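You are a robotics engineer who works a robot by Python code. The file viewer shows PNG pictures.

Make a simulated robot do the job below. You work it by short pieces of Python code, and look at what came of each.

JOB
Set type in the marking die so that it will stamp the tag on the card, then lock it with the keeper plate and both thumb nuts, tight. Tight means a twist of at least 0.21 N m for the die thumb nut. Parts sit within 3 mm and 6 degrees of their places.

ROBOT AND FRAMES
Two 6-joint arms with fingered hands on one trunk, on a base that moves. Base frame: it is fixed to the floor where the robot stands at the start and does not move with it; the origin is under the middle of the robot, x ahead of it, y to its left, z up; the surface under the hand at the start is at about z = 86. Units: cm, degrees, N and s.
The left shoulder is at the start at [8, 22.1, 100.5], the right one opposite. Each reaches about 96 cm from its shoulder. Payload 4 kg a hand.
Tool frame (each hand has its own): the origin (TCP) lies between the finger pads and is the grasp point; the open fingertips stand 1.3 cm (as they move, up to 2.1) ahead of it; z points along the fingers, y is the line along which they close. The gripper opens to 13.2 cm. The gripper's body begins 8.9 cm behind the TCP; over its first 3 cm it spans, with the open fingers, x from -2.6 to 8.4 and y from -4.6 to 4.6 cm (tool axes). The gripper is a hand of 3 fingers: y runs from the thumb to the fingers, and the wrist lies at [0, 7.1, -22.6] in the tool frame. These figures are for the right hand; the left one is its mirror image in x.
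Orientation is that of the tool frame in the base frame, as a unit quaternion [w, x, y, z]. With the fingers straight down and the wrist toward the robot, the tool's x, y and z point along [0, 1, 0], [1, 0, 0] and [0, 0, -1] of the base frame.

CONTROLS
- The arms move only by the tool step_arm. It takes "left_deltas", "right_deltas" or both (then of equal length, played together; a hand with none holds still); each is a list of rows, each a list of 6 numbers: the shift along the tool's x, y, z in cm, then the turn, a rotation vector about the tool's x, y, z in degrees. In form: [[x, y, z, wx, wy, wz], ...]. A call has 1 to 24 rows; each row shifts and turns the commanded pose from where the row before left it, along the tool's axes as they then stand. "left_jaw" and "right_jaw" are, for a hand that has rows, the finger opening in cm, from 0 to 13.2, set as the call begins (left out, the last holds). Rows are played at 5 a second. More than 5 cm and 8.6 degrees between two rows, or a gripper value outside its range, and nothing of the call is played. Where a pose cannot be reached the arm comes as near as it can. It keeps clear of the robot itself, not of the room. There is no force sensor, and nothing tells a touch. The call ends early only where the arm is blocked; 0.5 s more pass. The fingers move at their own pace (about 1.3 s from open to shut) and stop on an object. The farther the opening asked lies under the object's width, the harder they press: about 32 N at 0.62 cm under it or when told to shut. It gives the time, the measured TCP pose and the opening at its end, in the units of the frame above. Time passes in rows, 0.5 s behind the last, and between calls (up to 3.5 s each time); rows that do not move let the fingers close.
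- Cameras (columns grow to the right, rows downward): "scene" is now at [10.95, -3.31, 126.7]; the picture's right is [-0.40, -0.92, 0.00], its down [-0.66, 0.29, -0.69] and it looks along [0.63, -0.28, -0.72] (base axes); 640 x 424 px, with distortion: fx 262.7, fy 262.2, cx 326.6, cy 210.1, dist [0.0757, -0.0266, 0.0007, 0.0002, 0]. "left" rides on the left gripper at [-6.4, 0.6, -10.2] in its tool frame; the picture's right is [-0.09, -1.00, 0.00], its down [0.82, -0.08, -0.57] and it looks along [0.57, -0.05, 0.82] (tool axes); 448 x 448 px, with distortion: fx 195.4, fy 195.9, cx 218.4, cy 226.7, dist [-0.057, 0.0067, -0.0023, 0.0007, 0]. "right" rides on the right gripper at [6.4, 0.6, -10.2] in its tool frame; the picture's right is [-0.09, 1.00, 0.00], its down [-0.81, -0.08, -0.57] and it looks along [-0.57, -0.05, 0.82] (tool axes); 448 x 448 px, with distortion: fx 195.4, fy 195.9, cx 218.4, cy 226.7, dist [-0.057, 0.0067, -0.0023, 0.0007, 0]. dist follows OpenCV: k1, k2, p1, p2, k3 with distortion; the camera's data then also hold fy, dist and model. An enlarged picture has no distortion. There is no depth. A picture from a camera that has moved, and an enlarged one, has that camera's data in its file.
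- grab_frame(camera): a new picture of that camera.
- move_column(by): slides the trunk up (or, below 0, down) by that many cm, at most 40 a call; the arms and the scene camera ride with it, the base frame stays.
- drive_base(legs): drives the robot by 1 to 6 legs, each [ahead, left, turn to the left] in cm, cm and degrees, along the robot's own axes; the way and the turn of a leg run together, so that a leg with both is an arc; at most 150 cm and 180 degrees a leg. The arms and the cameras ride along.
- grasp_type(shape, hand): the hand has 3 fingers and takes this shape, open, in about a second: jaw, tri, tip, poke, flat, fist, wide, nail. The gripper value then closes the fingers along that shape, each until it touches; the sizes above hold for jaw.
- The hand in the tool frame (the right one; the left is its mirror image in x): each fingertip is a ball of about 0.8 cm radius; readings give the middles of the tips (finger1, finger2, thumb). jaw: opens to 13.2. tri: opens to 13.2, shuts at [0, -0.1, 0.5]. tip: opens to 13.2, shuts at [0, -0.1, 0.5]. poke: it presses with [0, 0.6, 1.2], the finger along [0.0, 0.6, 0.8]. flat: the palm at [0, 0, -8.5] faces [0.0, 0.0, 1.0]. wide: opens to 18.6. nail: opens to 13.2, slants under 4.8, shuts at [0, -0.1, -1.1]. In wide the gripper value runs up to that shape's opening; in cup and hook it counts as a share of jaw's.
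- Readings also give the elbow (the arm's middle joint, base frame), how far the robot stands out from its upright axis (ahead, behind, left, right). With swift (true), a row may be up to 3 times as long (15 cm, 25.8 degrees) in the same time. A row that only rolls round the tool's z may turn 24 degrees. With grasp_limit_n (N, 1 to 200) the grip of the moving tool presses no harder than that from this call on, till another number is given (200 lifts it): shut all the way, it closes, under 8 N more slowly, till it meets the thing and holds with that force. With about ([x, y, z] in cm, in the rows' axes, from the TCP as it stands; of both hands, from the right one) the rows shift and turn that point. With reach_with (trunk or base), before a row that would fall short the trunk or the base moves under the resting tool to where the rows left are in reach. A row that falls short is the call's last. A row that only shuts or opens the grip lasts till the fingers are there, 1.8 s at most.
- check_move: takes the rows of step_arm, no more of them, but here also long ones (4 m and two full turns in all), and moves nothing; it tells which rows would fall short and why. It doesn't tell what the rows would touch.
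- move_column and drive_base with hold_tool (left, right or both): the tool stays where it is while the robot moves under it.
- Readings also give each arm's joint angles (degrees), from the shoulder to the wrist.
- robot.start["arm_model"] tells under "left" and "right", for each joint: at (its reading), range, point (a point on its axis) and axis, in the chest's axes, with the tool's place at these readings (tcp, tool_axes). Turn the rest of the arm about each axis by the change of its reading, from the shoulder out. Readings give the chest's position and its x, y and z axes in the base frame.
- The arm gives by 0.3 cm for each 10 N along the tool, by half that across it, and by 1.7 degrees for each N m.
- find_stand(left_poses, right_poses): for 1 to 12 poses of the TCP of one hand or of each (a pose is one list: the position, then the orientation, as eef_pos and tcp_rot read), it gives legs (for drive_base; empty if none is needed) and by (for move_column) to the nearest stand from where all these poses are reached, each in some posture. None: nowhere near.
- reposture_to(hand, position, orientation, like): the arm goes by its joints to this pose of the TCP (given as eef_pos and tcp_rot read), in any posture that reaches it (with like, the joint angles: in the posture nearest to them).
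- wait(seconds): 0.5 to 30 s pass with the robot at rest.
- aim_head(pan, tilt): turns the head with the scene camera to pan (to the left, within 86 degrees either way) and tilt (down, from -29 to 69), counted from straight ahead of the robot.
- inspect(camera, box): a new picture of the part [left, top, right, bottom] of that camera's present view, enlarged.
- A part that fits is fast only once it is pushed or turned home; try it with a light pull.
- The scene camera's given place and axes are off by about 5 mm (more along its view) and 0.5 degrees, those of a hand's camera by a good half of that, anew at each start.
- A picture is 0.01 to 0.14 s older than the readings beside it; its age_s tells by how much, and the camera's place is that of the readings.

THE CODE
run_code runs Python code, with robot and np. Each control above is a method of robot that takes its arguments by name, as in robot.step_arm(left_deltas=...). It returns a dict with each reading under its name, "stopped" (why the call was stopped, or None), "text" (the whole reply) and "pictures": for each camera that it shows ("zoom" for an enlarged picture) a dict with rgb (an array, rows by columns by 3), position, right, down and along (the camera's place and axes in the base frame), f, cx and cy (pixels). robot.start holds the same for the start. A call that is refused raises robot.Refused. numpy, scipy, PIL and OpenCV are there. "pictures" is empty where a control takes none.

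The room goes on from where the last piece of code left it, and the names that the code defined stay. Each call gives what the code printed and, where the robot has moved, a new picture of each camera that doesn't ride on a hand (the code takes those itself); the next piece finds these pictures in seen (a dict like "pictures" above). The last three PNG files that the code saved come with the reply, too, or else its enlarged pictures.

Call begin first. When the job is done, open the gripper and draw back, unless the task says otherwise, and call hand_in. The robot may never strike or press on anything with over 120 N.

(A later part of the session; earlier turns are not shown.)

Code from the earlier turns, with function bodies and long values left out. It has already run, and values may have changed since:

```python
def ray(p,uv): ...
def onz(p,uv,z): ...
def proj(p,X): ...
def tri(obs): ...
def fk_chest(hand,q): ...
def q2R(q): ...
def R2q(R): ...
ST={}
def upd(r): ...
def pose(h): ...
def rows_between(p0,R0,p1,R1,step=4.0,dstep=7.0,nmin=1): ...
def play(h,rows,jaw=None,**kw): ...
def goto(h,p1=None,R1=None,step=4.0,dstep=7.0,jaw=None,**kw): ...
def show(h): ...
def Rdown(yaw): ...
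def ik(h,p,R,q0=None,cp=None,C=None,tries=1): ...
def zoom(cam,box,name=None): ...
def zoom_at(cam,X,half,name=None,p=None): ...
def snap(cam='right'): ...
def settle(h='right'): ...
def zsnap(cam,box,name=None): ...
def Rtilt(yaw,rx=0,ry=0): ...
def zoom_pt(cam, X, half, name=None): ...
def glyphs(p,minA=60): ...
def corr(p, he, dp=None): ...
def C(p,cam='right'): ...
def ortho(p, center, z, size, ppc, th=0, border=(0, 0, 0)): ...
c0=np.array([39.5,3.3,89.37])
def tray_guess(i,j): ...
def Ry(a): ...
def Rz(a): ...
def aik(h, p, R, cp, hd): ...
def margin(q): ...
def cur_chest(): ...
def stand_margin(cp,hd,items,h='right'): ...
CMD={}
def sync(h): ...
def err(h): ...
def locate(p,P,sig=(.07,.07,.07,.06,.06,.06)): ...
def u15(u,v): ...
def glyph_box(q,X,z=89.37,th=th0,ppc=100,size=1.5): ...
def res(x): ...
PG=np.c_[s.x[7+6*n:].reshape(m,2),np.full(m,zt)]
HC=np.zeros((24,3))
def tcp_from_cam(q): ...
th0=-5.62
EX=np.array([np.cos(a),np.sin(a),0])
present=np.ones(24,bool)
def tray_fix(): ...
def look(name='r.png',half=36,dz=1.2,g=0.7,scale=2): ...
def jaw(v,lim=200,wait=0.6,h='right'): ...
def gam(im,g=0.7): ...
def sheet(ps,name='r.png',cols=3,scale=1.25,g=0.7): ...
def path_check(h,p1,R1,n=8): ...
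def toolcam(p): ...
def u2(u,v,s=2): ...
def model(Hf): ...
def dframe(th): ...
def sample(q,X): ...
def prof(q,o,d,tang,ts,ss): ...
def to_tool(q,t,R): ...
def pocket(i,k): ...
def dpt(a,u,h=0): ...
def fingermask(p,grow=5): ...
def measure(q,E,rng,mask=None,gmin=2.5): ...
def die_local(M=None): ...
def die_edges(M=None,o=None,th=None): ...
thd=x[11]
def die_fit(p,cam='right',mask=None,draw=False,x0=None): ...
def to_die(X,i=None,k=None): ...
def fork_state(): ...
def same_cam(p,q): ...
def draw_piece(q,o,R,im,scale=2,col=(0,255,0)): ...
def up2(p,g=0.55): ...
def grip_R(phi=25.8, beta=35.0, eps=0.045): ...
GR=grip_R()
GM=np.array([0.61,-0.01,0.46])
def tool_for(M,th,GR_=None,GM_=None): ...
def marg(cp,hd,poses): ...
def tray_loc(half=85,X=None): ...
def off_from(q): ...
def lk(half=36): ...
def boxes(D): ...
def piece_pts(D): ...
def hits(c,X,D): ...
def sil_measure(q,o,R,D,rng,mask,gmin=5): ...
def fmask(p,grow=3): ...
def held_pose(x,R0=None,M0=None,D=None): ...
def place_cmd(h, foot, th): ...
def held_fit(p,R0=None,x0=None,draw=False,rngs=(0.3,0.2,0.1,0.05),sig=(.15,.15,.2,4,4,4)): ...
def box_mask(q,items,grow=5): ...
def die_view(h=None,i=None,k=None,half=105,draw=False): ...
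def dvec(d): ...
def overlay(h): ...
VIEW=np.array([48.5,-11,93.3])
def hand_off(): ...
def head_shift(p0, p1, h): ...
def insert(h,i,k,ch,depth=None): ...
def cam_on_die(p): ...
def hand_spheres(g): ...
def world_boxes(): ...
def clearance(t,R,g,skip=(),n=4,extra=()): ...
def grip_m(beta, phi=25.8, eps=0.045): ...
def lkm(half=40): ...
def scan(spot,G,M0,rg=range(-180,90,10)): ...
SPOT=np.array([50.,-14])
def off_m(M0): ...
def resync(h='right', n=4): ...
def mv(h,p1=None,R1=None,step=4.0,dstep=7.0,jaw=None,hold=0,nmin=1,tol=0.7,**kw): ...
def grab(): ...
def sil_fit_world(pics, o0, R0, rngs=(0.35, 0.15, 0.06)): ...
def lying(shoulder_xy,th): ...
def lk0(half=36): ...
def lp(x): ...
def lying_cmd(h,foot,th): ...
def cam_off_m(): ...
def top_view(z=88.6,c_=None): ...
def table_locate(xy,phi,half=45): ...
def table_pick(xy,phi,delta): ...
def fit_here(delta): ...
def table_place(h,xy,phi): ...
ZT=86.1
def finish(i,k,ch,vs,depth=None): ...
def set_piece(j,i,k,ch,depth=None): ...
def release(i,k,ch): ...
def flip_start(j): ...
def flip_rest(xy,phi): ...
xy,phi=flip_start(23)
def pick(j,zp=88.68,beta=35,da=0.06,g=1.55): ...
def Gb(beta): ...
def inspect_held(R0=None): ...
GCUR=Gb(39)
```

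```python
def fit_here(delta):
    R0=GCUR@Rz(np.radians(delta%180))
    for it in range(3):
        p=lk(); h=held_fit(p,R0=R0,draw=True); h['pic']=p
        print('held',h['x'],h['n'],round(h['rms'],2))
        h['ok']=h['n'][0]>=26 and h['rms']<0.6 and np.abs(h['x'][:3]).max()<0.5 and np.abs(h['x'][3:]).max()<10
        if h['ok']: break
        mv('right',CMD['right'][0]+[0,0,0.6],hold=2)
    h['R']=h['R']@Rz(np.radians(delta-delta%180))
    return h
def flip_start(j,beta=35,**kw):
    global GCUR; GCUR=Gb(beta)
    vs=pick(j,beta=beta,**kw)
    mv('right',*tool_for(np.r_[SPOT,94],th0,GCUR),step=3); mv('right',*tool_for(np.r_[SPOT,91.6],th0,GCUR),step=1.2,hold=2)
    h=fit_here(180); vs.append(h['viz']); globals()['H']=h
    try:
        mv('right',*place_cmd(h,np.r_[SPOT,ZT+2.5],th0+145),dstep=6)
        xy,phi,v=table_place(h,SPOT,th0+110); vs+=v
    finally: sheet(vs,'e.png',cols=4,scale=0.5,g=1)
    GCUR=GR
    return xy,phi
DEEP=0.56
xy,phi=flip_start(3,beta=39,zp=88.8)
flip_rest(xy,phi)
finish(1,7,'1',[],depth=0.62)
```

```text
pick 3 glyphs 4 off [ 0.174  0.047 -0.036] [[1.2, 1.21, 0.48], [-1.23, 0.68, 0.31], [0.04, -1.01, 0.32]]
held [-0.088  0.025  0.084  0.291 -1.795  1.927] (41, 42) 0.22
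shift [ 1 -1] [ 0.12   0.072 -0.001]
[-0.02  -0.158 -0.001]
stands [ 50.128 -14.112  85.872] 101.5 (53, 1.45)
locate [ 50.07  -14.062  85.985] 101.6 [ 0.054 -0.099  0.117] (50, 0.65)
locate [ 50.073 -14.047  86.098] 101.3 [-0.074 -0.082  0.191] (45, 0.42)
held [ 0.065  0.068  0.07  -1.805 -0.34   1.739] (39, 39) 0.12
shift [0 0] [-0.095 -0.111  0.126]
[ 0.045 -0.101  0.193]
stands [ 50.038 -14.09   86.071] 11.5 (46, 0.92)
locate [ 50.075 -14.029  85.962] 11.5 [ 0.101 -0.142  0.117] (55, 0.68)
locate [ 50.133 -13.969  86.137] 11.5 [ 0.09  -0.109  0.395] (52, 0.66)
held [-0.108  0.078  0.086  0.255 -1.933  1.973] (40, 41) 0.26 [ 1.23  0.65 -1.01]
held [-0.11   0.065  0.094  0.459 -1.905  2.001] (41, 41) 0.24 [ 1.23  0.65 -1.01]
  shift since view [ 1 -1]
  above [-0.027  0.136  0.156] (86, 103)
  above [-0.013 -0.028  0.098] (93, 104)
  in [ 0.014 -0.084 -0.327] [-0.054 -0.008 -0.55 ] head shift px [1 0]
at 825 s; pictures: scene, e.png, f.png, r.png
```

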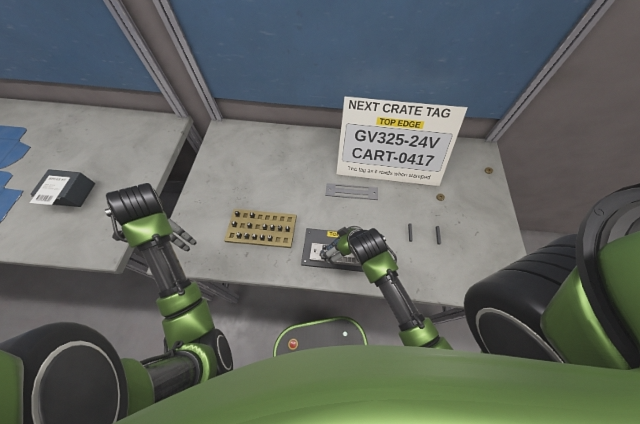

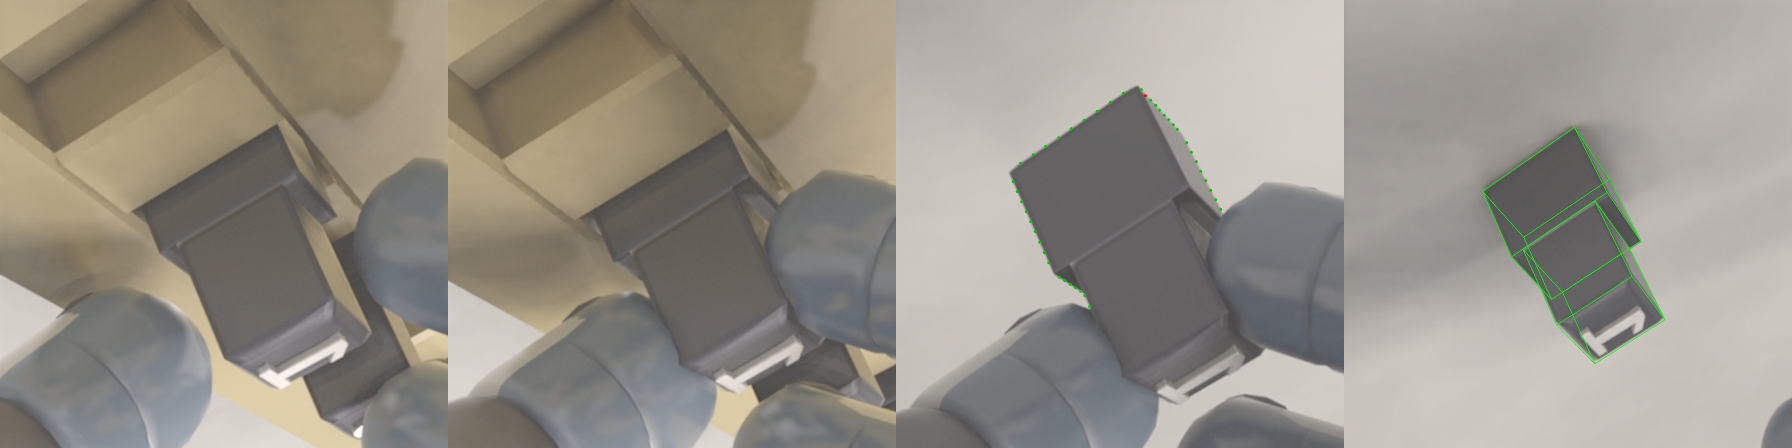

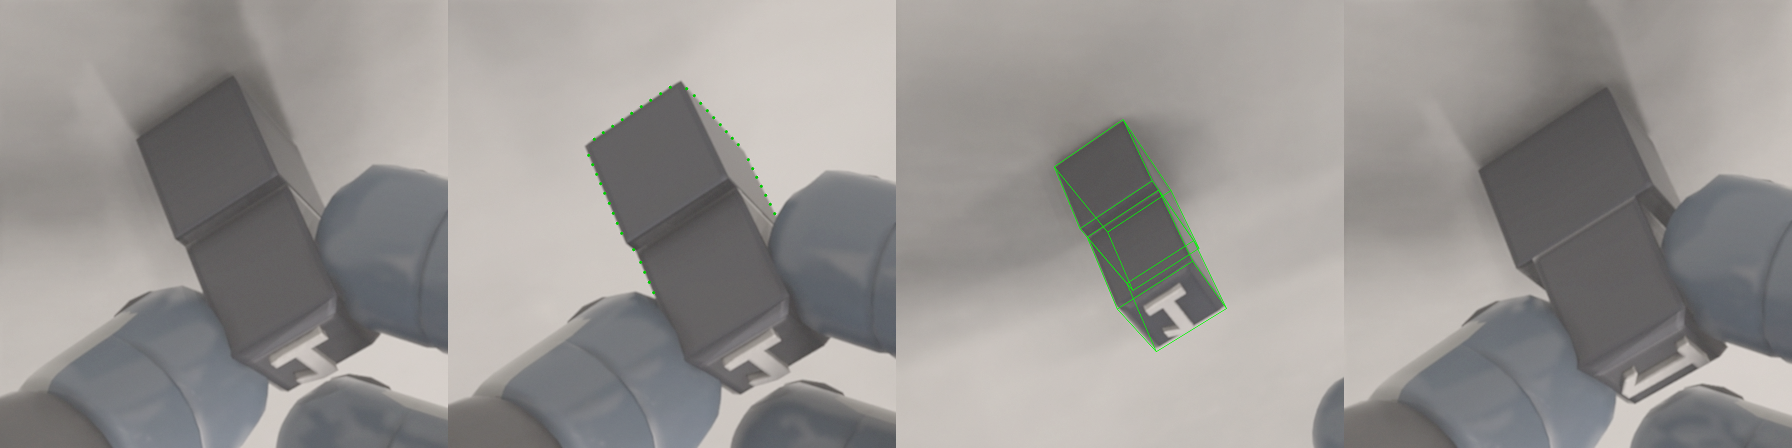

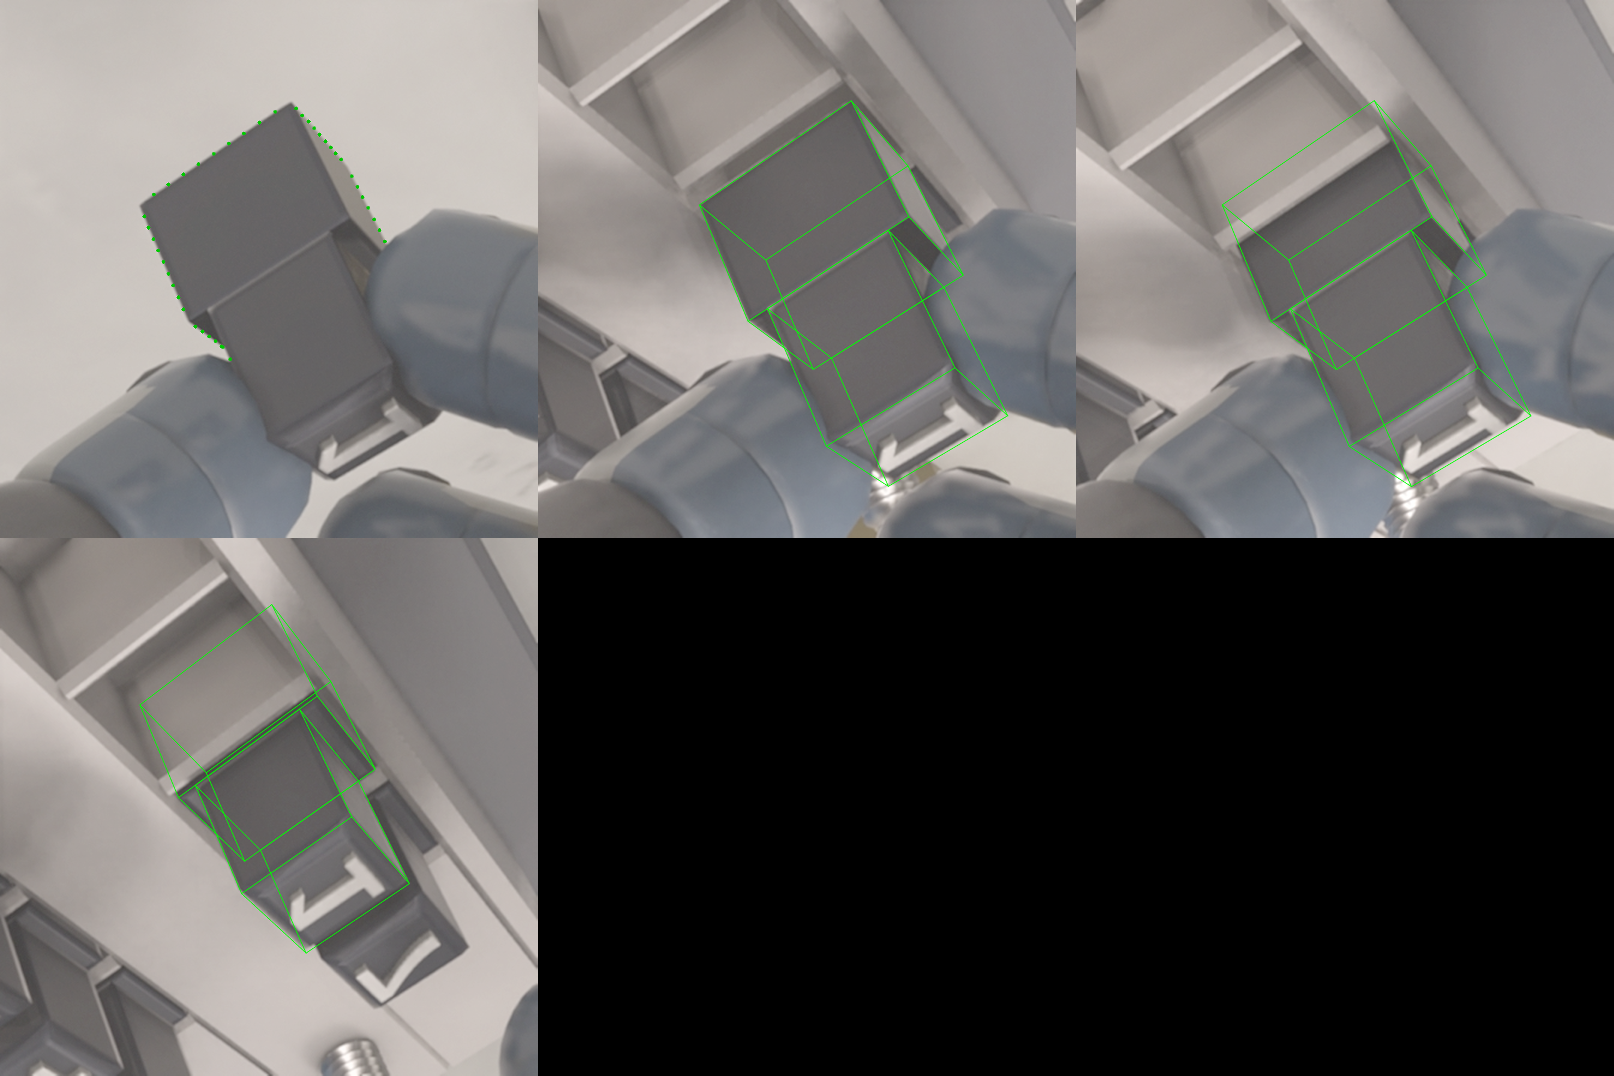

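```python
DEEP=0.6
xy,phi=flip_start(8,beta=35,zp=88.76)
flip_rest(xy,phi)
finish(1,6,'4',[],depth=0.62)
```

```text
pick 8 glyphs 3 off [-0.189 -0.26   0.251] [[1.21, 1.16, 0.44], [-1.19, 0.7, 0.4], [-0.01, -1.08, 0.33]]
held [ 0.176 -0.089  0.083 15.93   2.01   5.7  ] (20, 30) 1.1
held [ 0.223  0.066 -0.152 19.372  2.017  5.71 ] (21, 29) 1.02
held [ 0.219  0.058 -0.14  19.169  1.92   5.576] (21, 29) 1.01
Traceback (most recent call last):
  File "code95", line 3, in <module>
    xy,phi=flip_start(8,beta=35,zp=88.76)
           ~~~~~~~~~~^^^^^^^^^^^^^^^^^^^^
  File "code94", line 19, in flip_start
    xy,phi,v=table_place(h,SPOT,th0+110); vs+=v
             ~~~~~~~~~~~^^^^^^^^^^^^^^^^
  File "code86", line 33, in table_place
    assert h['ok']
           ~^^^^^^
AssertionError
at 845 s; pictures: scene, e.png
```

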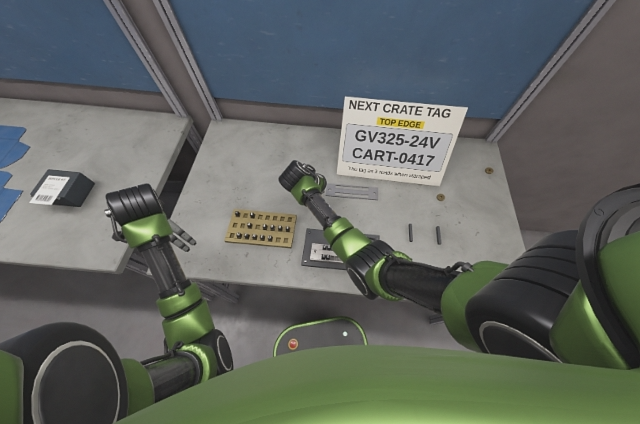

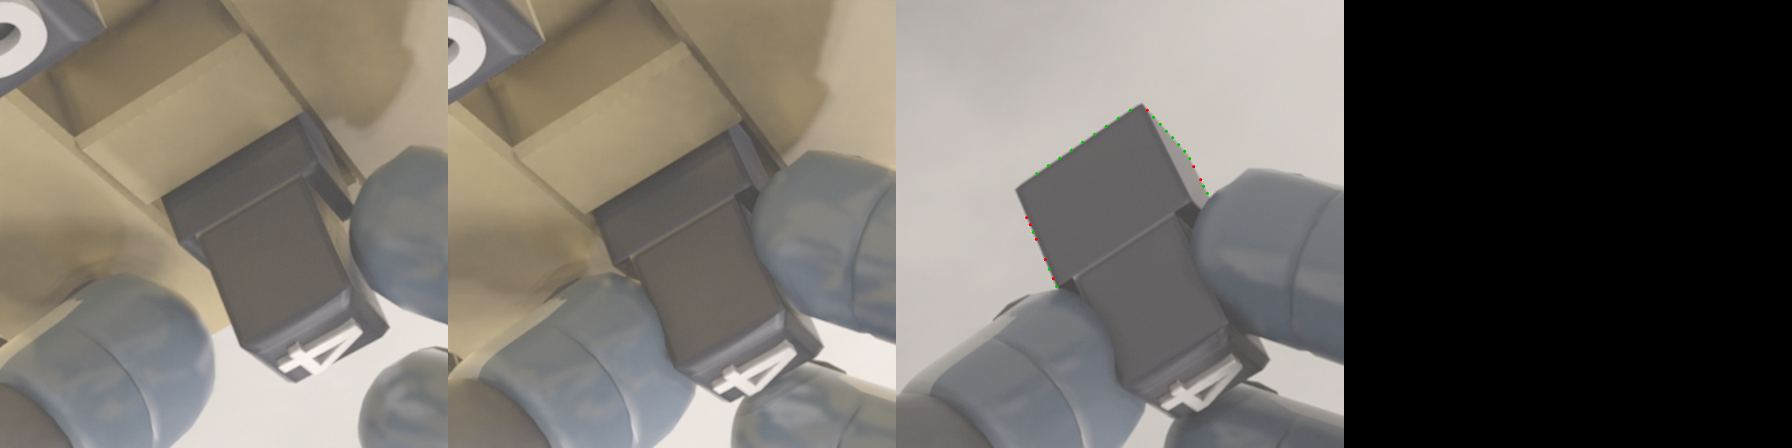

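```python
held_fit1=held_fit
def held_fit(p,R0=None,x0=None,draw=False,**kw):
    if x0 is not None: return held_fit1(p,R0,x0,draw,**kw)
    best=None
    for w in (0.1,0.35,-0.15):
        try: h=held_fit1(p,R0,np.array([0,0.05,w,0,0,0.]),draw,rngs=(0.25,0.15,0.1,0.05))
        except Exception: continue
        sc=h['n'][0]-2*(h['n'][1]-h['n'][0])-0.3*np.abs(h['x'][3:]).max()
        if best is None or sc>best[0]+0.5: best=(sc,h)
    if best is None: raise RuntimeError('no piece seen in the hand')
    return best[1]
mv('right',*tool_for(np.r_[SPOT,91.6],th0-35),dstep=5,hold=2)
h=fit_here(180); sheet([h['viz']],cols=1,scale=0.8,g=1)
```

```text
held [-0.012  0.118  0.316 -0.019 -1.4    2.862] (31, 32) 0.23
at 846 s; pictures: scene, r.png
```

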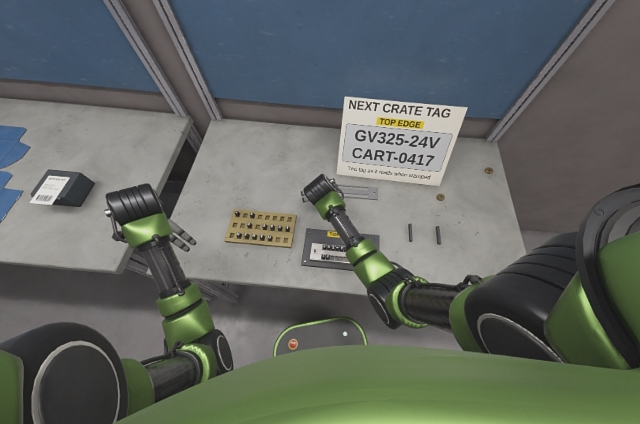

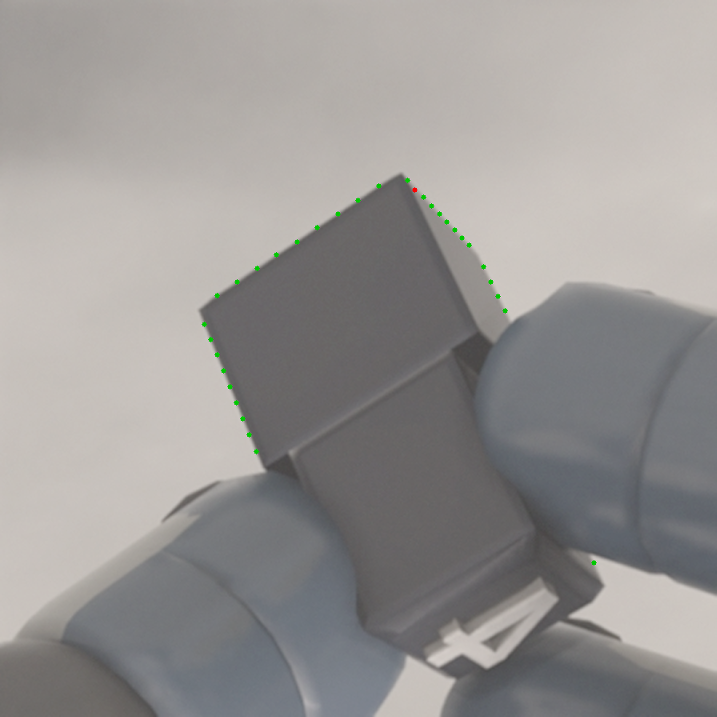

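```python
xy,phi,v=table_place(h,SPOT,th0+110); GCUR=GR
flip_rest(xy,phi)
finish(1,6,'4',[],depth=0.62)
```

```text
shift [0 0] [ 0.201 -0.057 -0.022]
[ 0.381  0.002 -0.044]
stands [ 50.373 -13.798  85.994] 102.2 (48, 0.88)
locate [ 50.502 -13.9    86.037] 102.6 [ 0.196  0.027 -0.058] (48, 0.66)
locate [ 50.382 -13.929  86.048] 102.0 [ 0.097  0.114 -0.13 ] (47, 0.55)
held [-0.001  0.141  0.131 -2.294 -0.223  1.551] (39, 39) 0.12
shift [-4  0] [0.091 0.137 0.084]
[ 0.081 -0.003 -0.022]
stands [ 50.056 -14.009  85.957] 16.3 (45, 0.87)
locate [ 50.151 -13.774  86.012] 16.0 [ 0.094  0.249 -0.112] (52, 0.67)
locate [ 50.17  -13.915  86.005] 16.1 [ 0.06   0.081 -0.166] (54, 1.02)
held [-0.033 -0.01   0.093  0.354 -2.478  2.08 ] (40, 40) 0.18 [ 1.14  0.78 -1.13]
held [-0.033 -0.011  0.091  0.526 -2.465  2.127] (40, 40) 0.2 [ 1.14  0.78 -1.13]
  shift since view [ 0 -1]
  above [-0.078  0.079  0.242] (102, 111)
  in [-0.012  0.037 -0.383] [-0.049 -0.01  -0.667] head shift px [3 0]
at 903 s; pictures: scene, f.png, r.png
```

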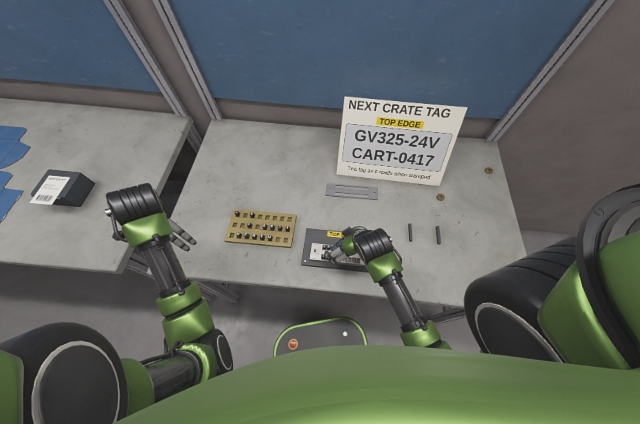

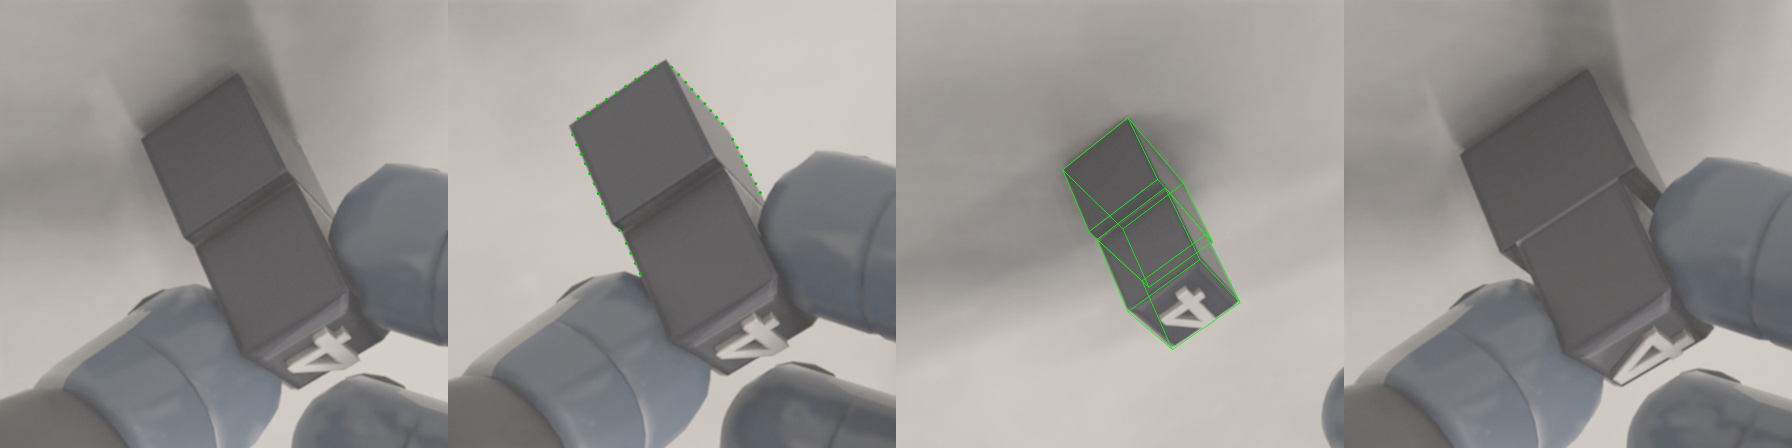

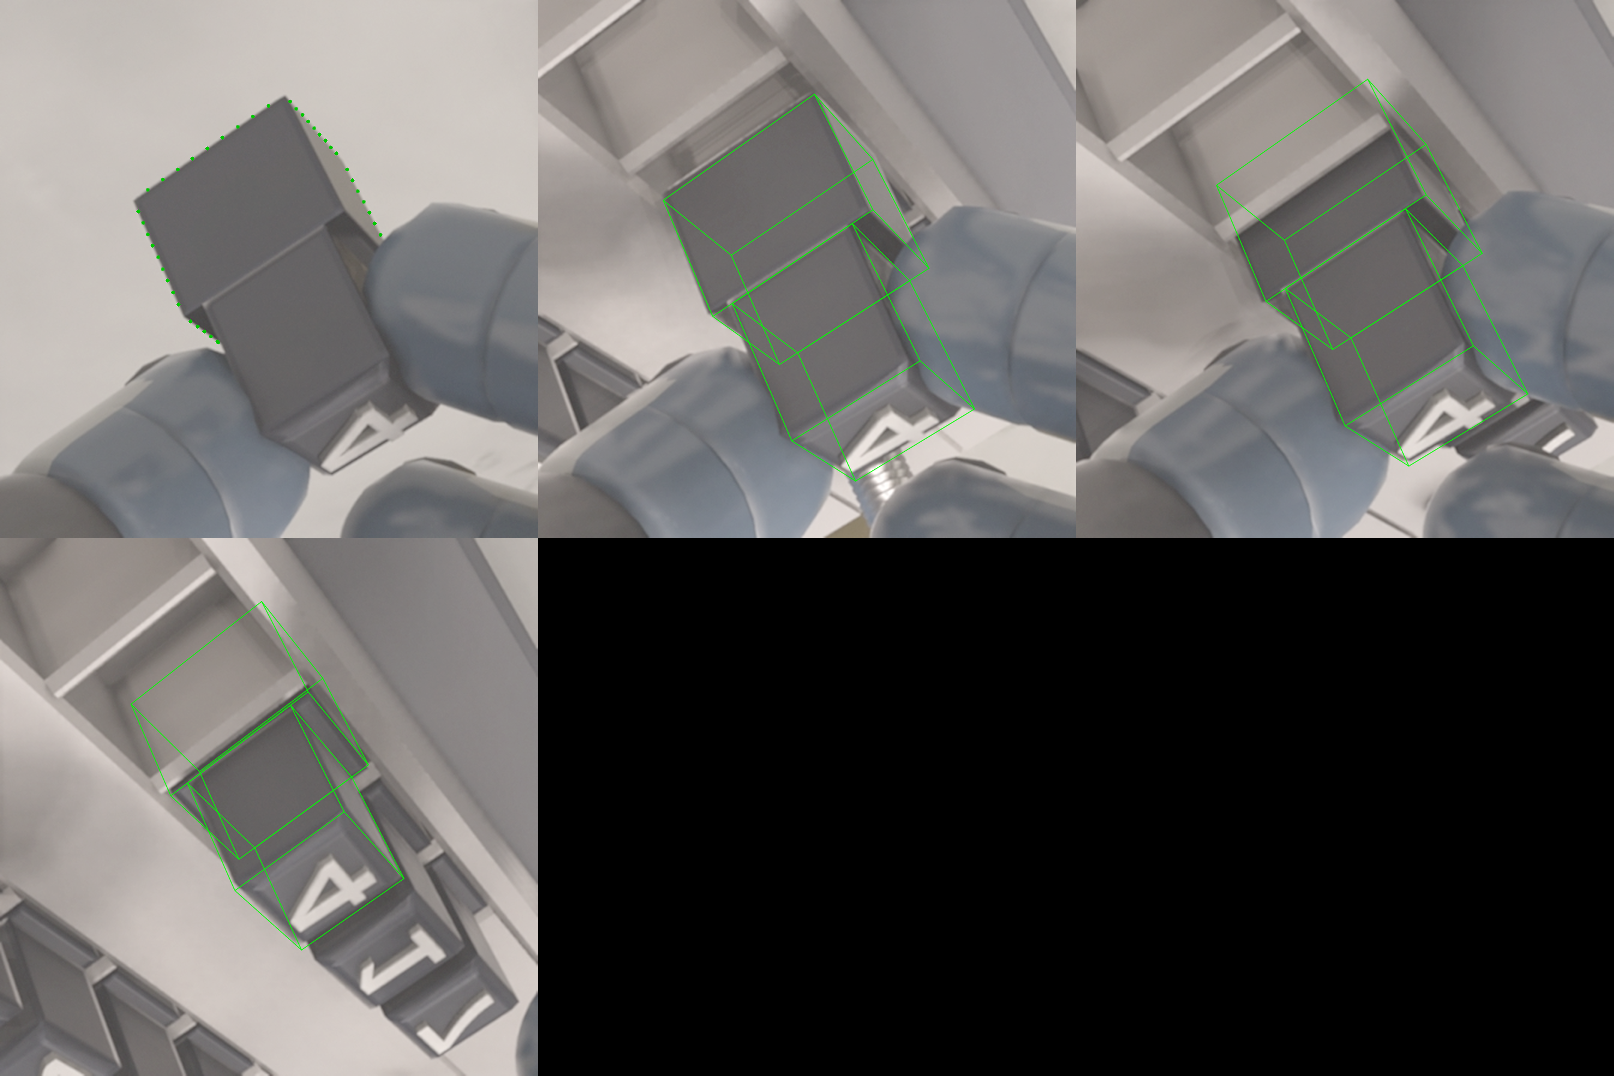

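```python
GCUR=GR
finish(1,5,'0',pick(2,zp=88.76),depth=0.62)
```

```text
pick 2 glyphs 2 off [ 0.068 -0.016  0.031] [[1.2, 1.06, 0.59], [-1.09, 1.14, 0.47], [0.02, -1.15, 0.43]]
Traceback (most recent call last):
  File "code98", line 3, in <module>
    finish(1,5,'0',pick(2,zp=88.76),depth=0.62)
    ~~~~~~^^^^^^^^^^^^^^^^^^^^^^^^^^^^^^^^^^^^^
  File "code88", line 12, in finish
    h=inspect_held(); vs.append(h['viz']); globals()['H']=h
  File "code93", line 12, in inspect_held
    p=lk(); h=held_fit(p,R0=R0,draw=True)
              ~~~~~~~~^^^^^^^^^^^^^^^^^^^
  File "code96", line 11, in held_fit
    if best is None: raise RuntimeError('no piece seen in the hand')
                     ^^^^^^^^^^^^^^^^^^^^^^^^^^^^^^^^^^^^^^^^^^^^^^^
RuntimeError: no piece seen in the hand
at 917 s; pictures: scene, r.png
```

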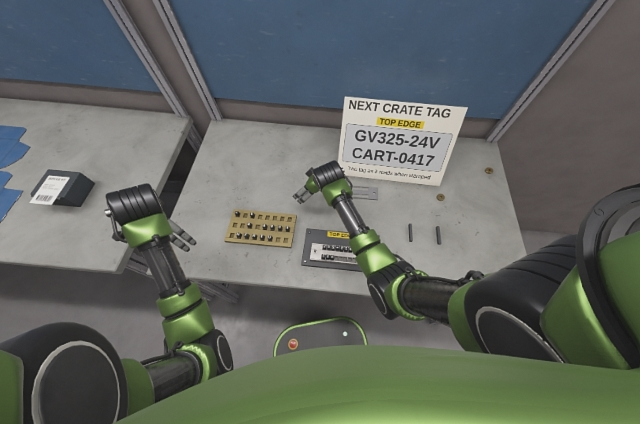

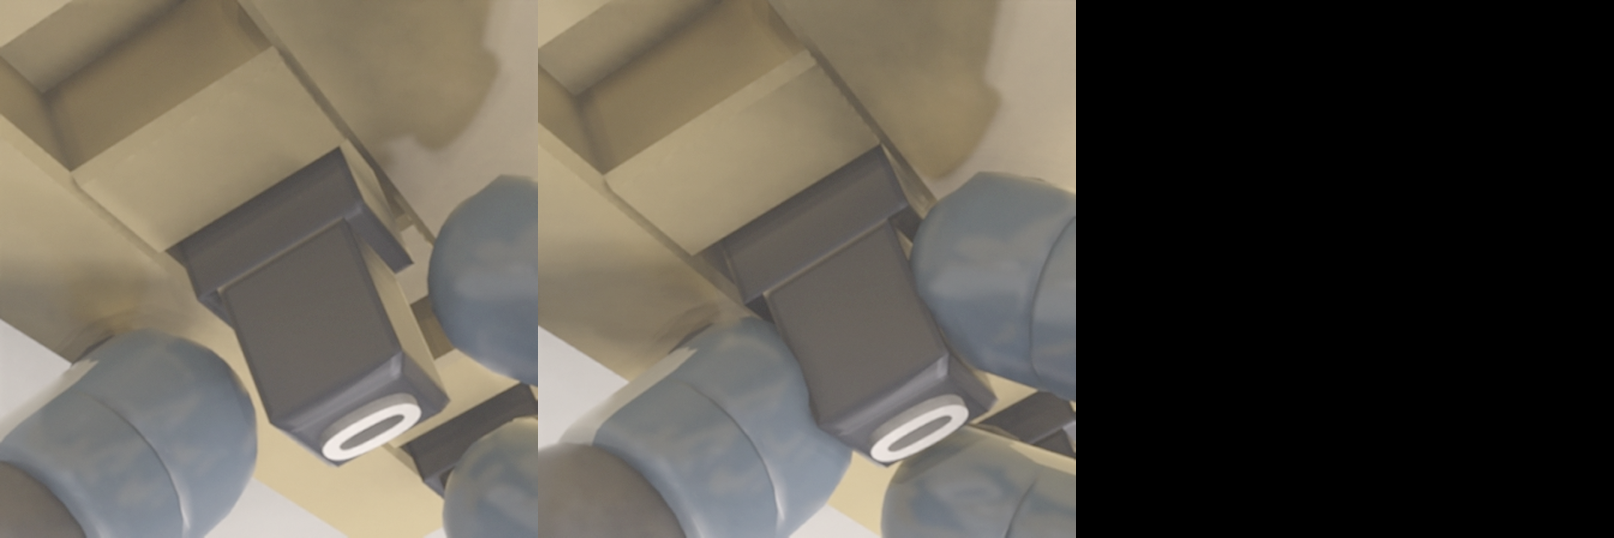

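```python
present[2]=True
print(ST['right_finger_gap'],ST['right_fingertips'])
mv('right',[42,8,99],Rdown(165),jaw=6,grasp_limit_n=200,hold=3)
p=zoom_pt('right',[40.5,5,89],110); x,q,nn=locate(p,PG[present]); print(nn,x)
sheet([ortho(q,c0,89.52,(25,12),60,th0)],cols=1,scale=1)
```

```text
0.46 [[1.2, 1.06, 0.59], [-1.19, 1.03, 0.49], [0.02, -1.15, 0.43]]
9 [-0.028  0.076 -0.02   0.006 -0.015 -0.055]
at 920 s; pictures: scene, r.png
```

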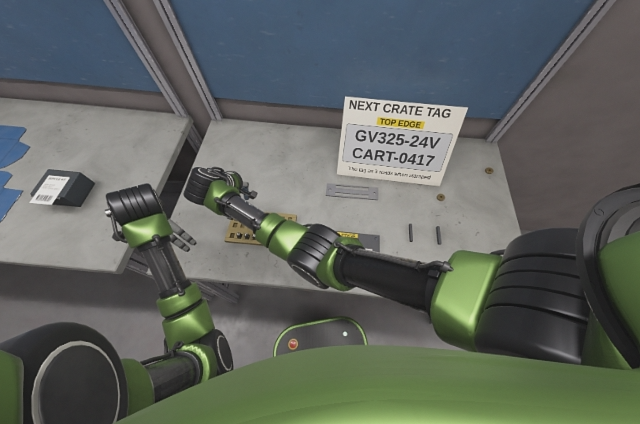

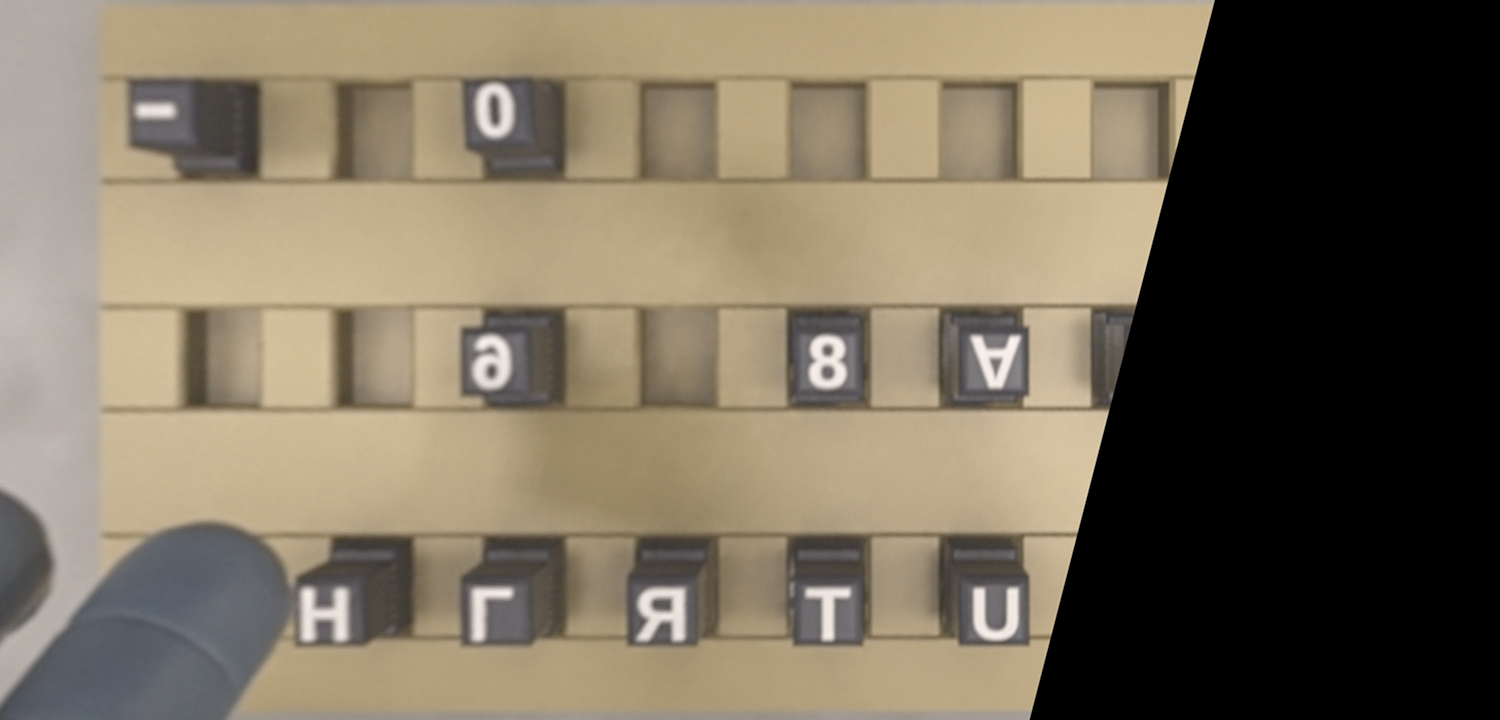

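```python
def grab():
    jaw(1.1,wait=0); jaw(0.33,lim=7,wait=0.5)
finish(1,5,'0',pick(2,zp=88.76),depth=0.62)
```

```text
pick 2 glyphs 2 off [-0.135  0.053 -0.091] [[1.19, 1.21, 0.45], [-1.23, 0.74, 0.35], [-0.01, -0.99, 0.24]]
held [-0.09   0.059  0.346  0.575 -2.905  1.829] (35, 35) 0.15 [ 1.21  0.74 -0.99]
held [-0.088  0.06   0.342  0.727 -2.903  1.885] (35, 35) 0.18 [ 1.21  0.74 -0.99]
  shift since view [-4  0]
held [-0.052  0.056  0.306  0.482 -1.753  2.686] (35, 36) 0.35 [ 1.14  0.74 -1.09]
held [-0.062  0.065  0.303  0.377 -2.087  2.192] (35, 35) 0.15 [ 1.14  0.74 -1.09]
  shift since view [ 0 -1]
  above [-0.026  0.007  0.126] (92, 107)
  in [-0.007 -0.009 -0.323] [ 0.068 -0.016 -0.664] head shift px [-1  1]
  still close [[1.24, 1.4, 0.48], [-1.15, 0.88, 0.31], [-0.07, -1.12, 0.28]]
at 956 s; pictures: scene, r.png
```

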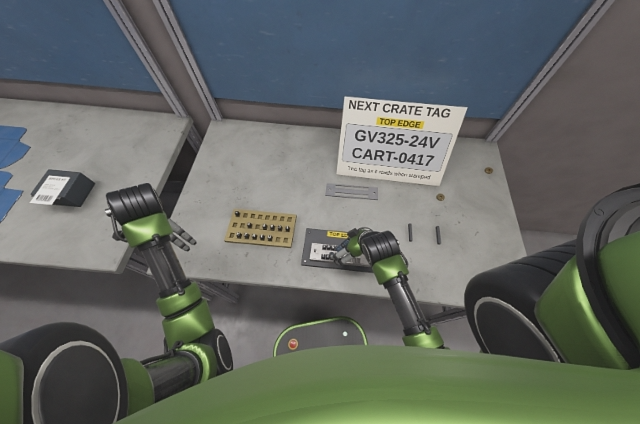

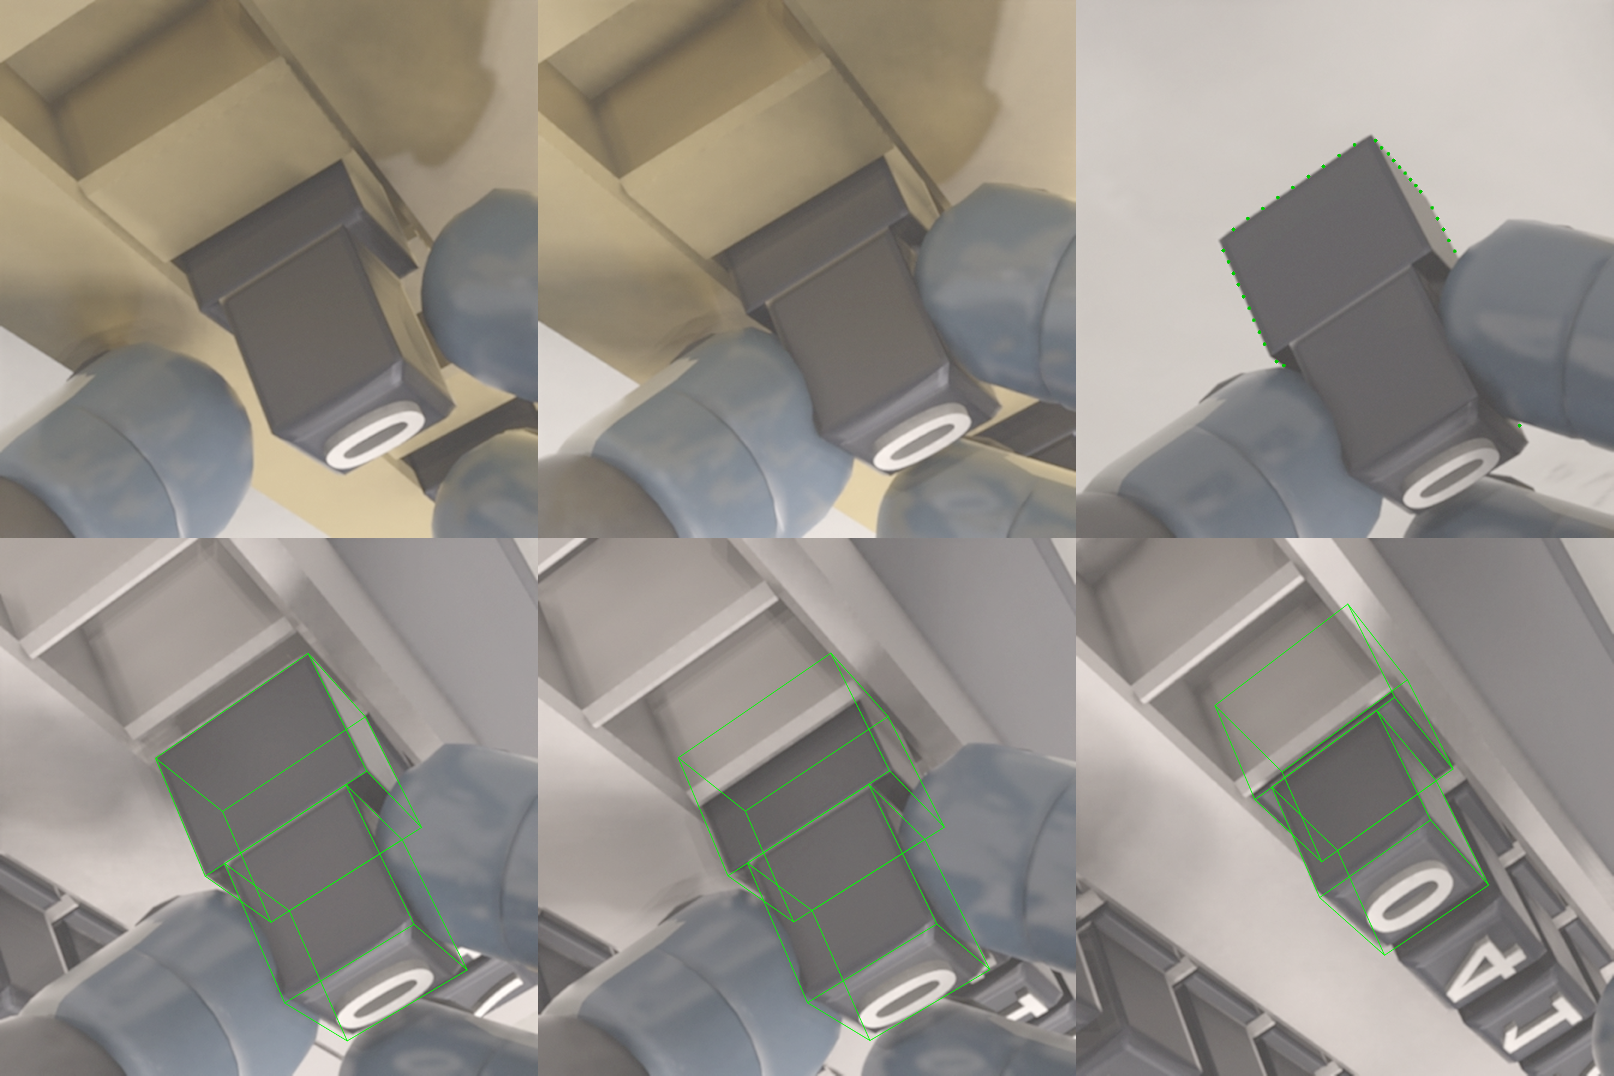

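```python
finish(1,4,'-',pick(0,zp=88.86),depth=0.62)
```

```text
pick 0 glyphs 1 off [ 0.007 -0.027 -0.061] [[1.22, 1.02, 0.5], [-1.28, 0.66, 0.23], [-0.02, -1.04, 0.24]]
held [-0.015  0.089  0.248 -0.143 -1.587  1.718] (34, 34) 0.14 [ 1.02  0.66 -1.04]
held [ 0.007  0.064  0.253 -0.184 -0.763  2.734] (34, 34) 0.1 [ 1.02  0.66 -1.04]
  shift since view [-1 -1]
  above [ 0.038 -0.056  0.195] (85, 102)
  in [ 0.003 -0.039 -0.357] [-0.074 -0.072 -0.657] head shift px [0 0]
at 984 s; pictures: scene, r.png
```

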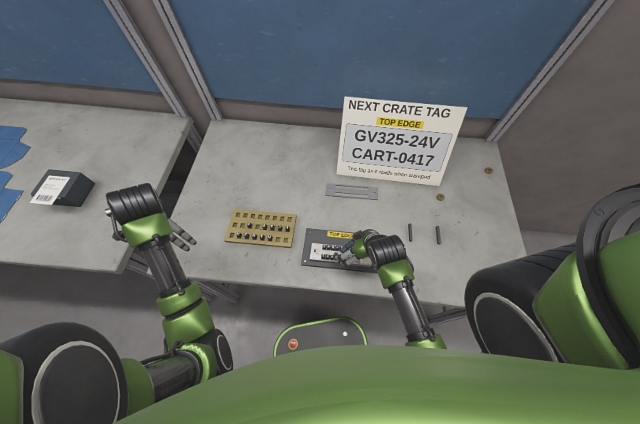

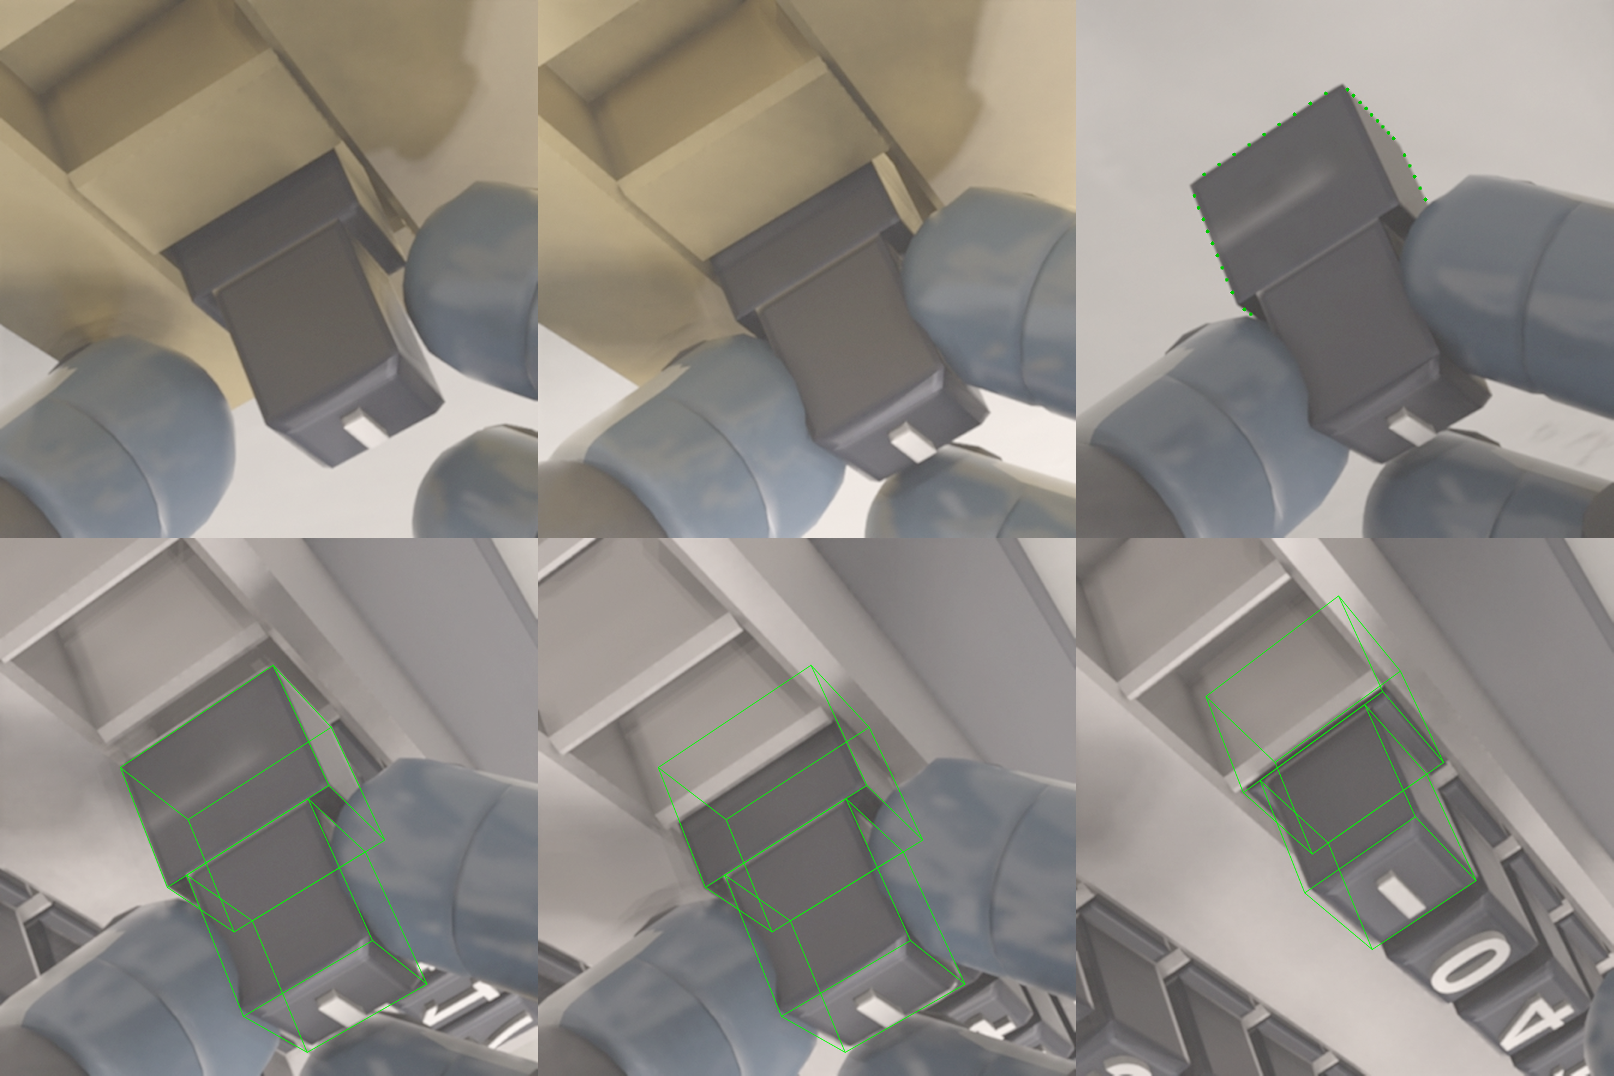

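```python
finish(1,3,'T',pick(20,zp=88.88,da=-0.03,g=1.5),depth=0.62)
```

```text
pick 20 glyphs 4 off [ 0.151 -0.14  -0.123] [[1.24, 1.09, 0.48], [-1.16, 0.77, 0.26], [-0.04, -1.18, 0.28]]
held [-0.044  0.11   0.062  0.766 -3.029  1.329] (41, 41) 0.2 [ 1.09  0.77 -1.18]
held [-0.044  0.115  0.065  0.52  -2.979  1.244] (41, 41) 0.17 [ 1.09  0.77 -1.18]
  shift since view [-1  0]
  above [-0.039 -0.044  0.125] (98, 119)
  in [ 0.045 -0.007 -0.333] [ 0.03  -0.019 -0.566] head shift px [-4  1]
at 1009 s; pictures: scene, r.png
```

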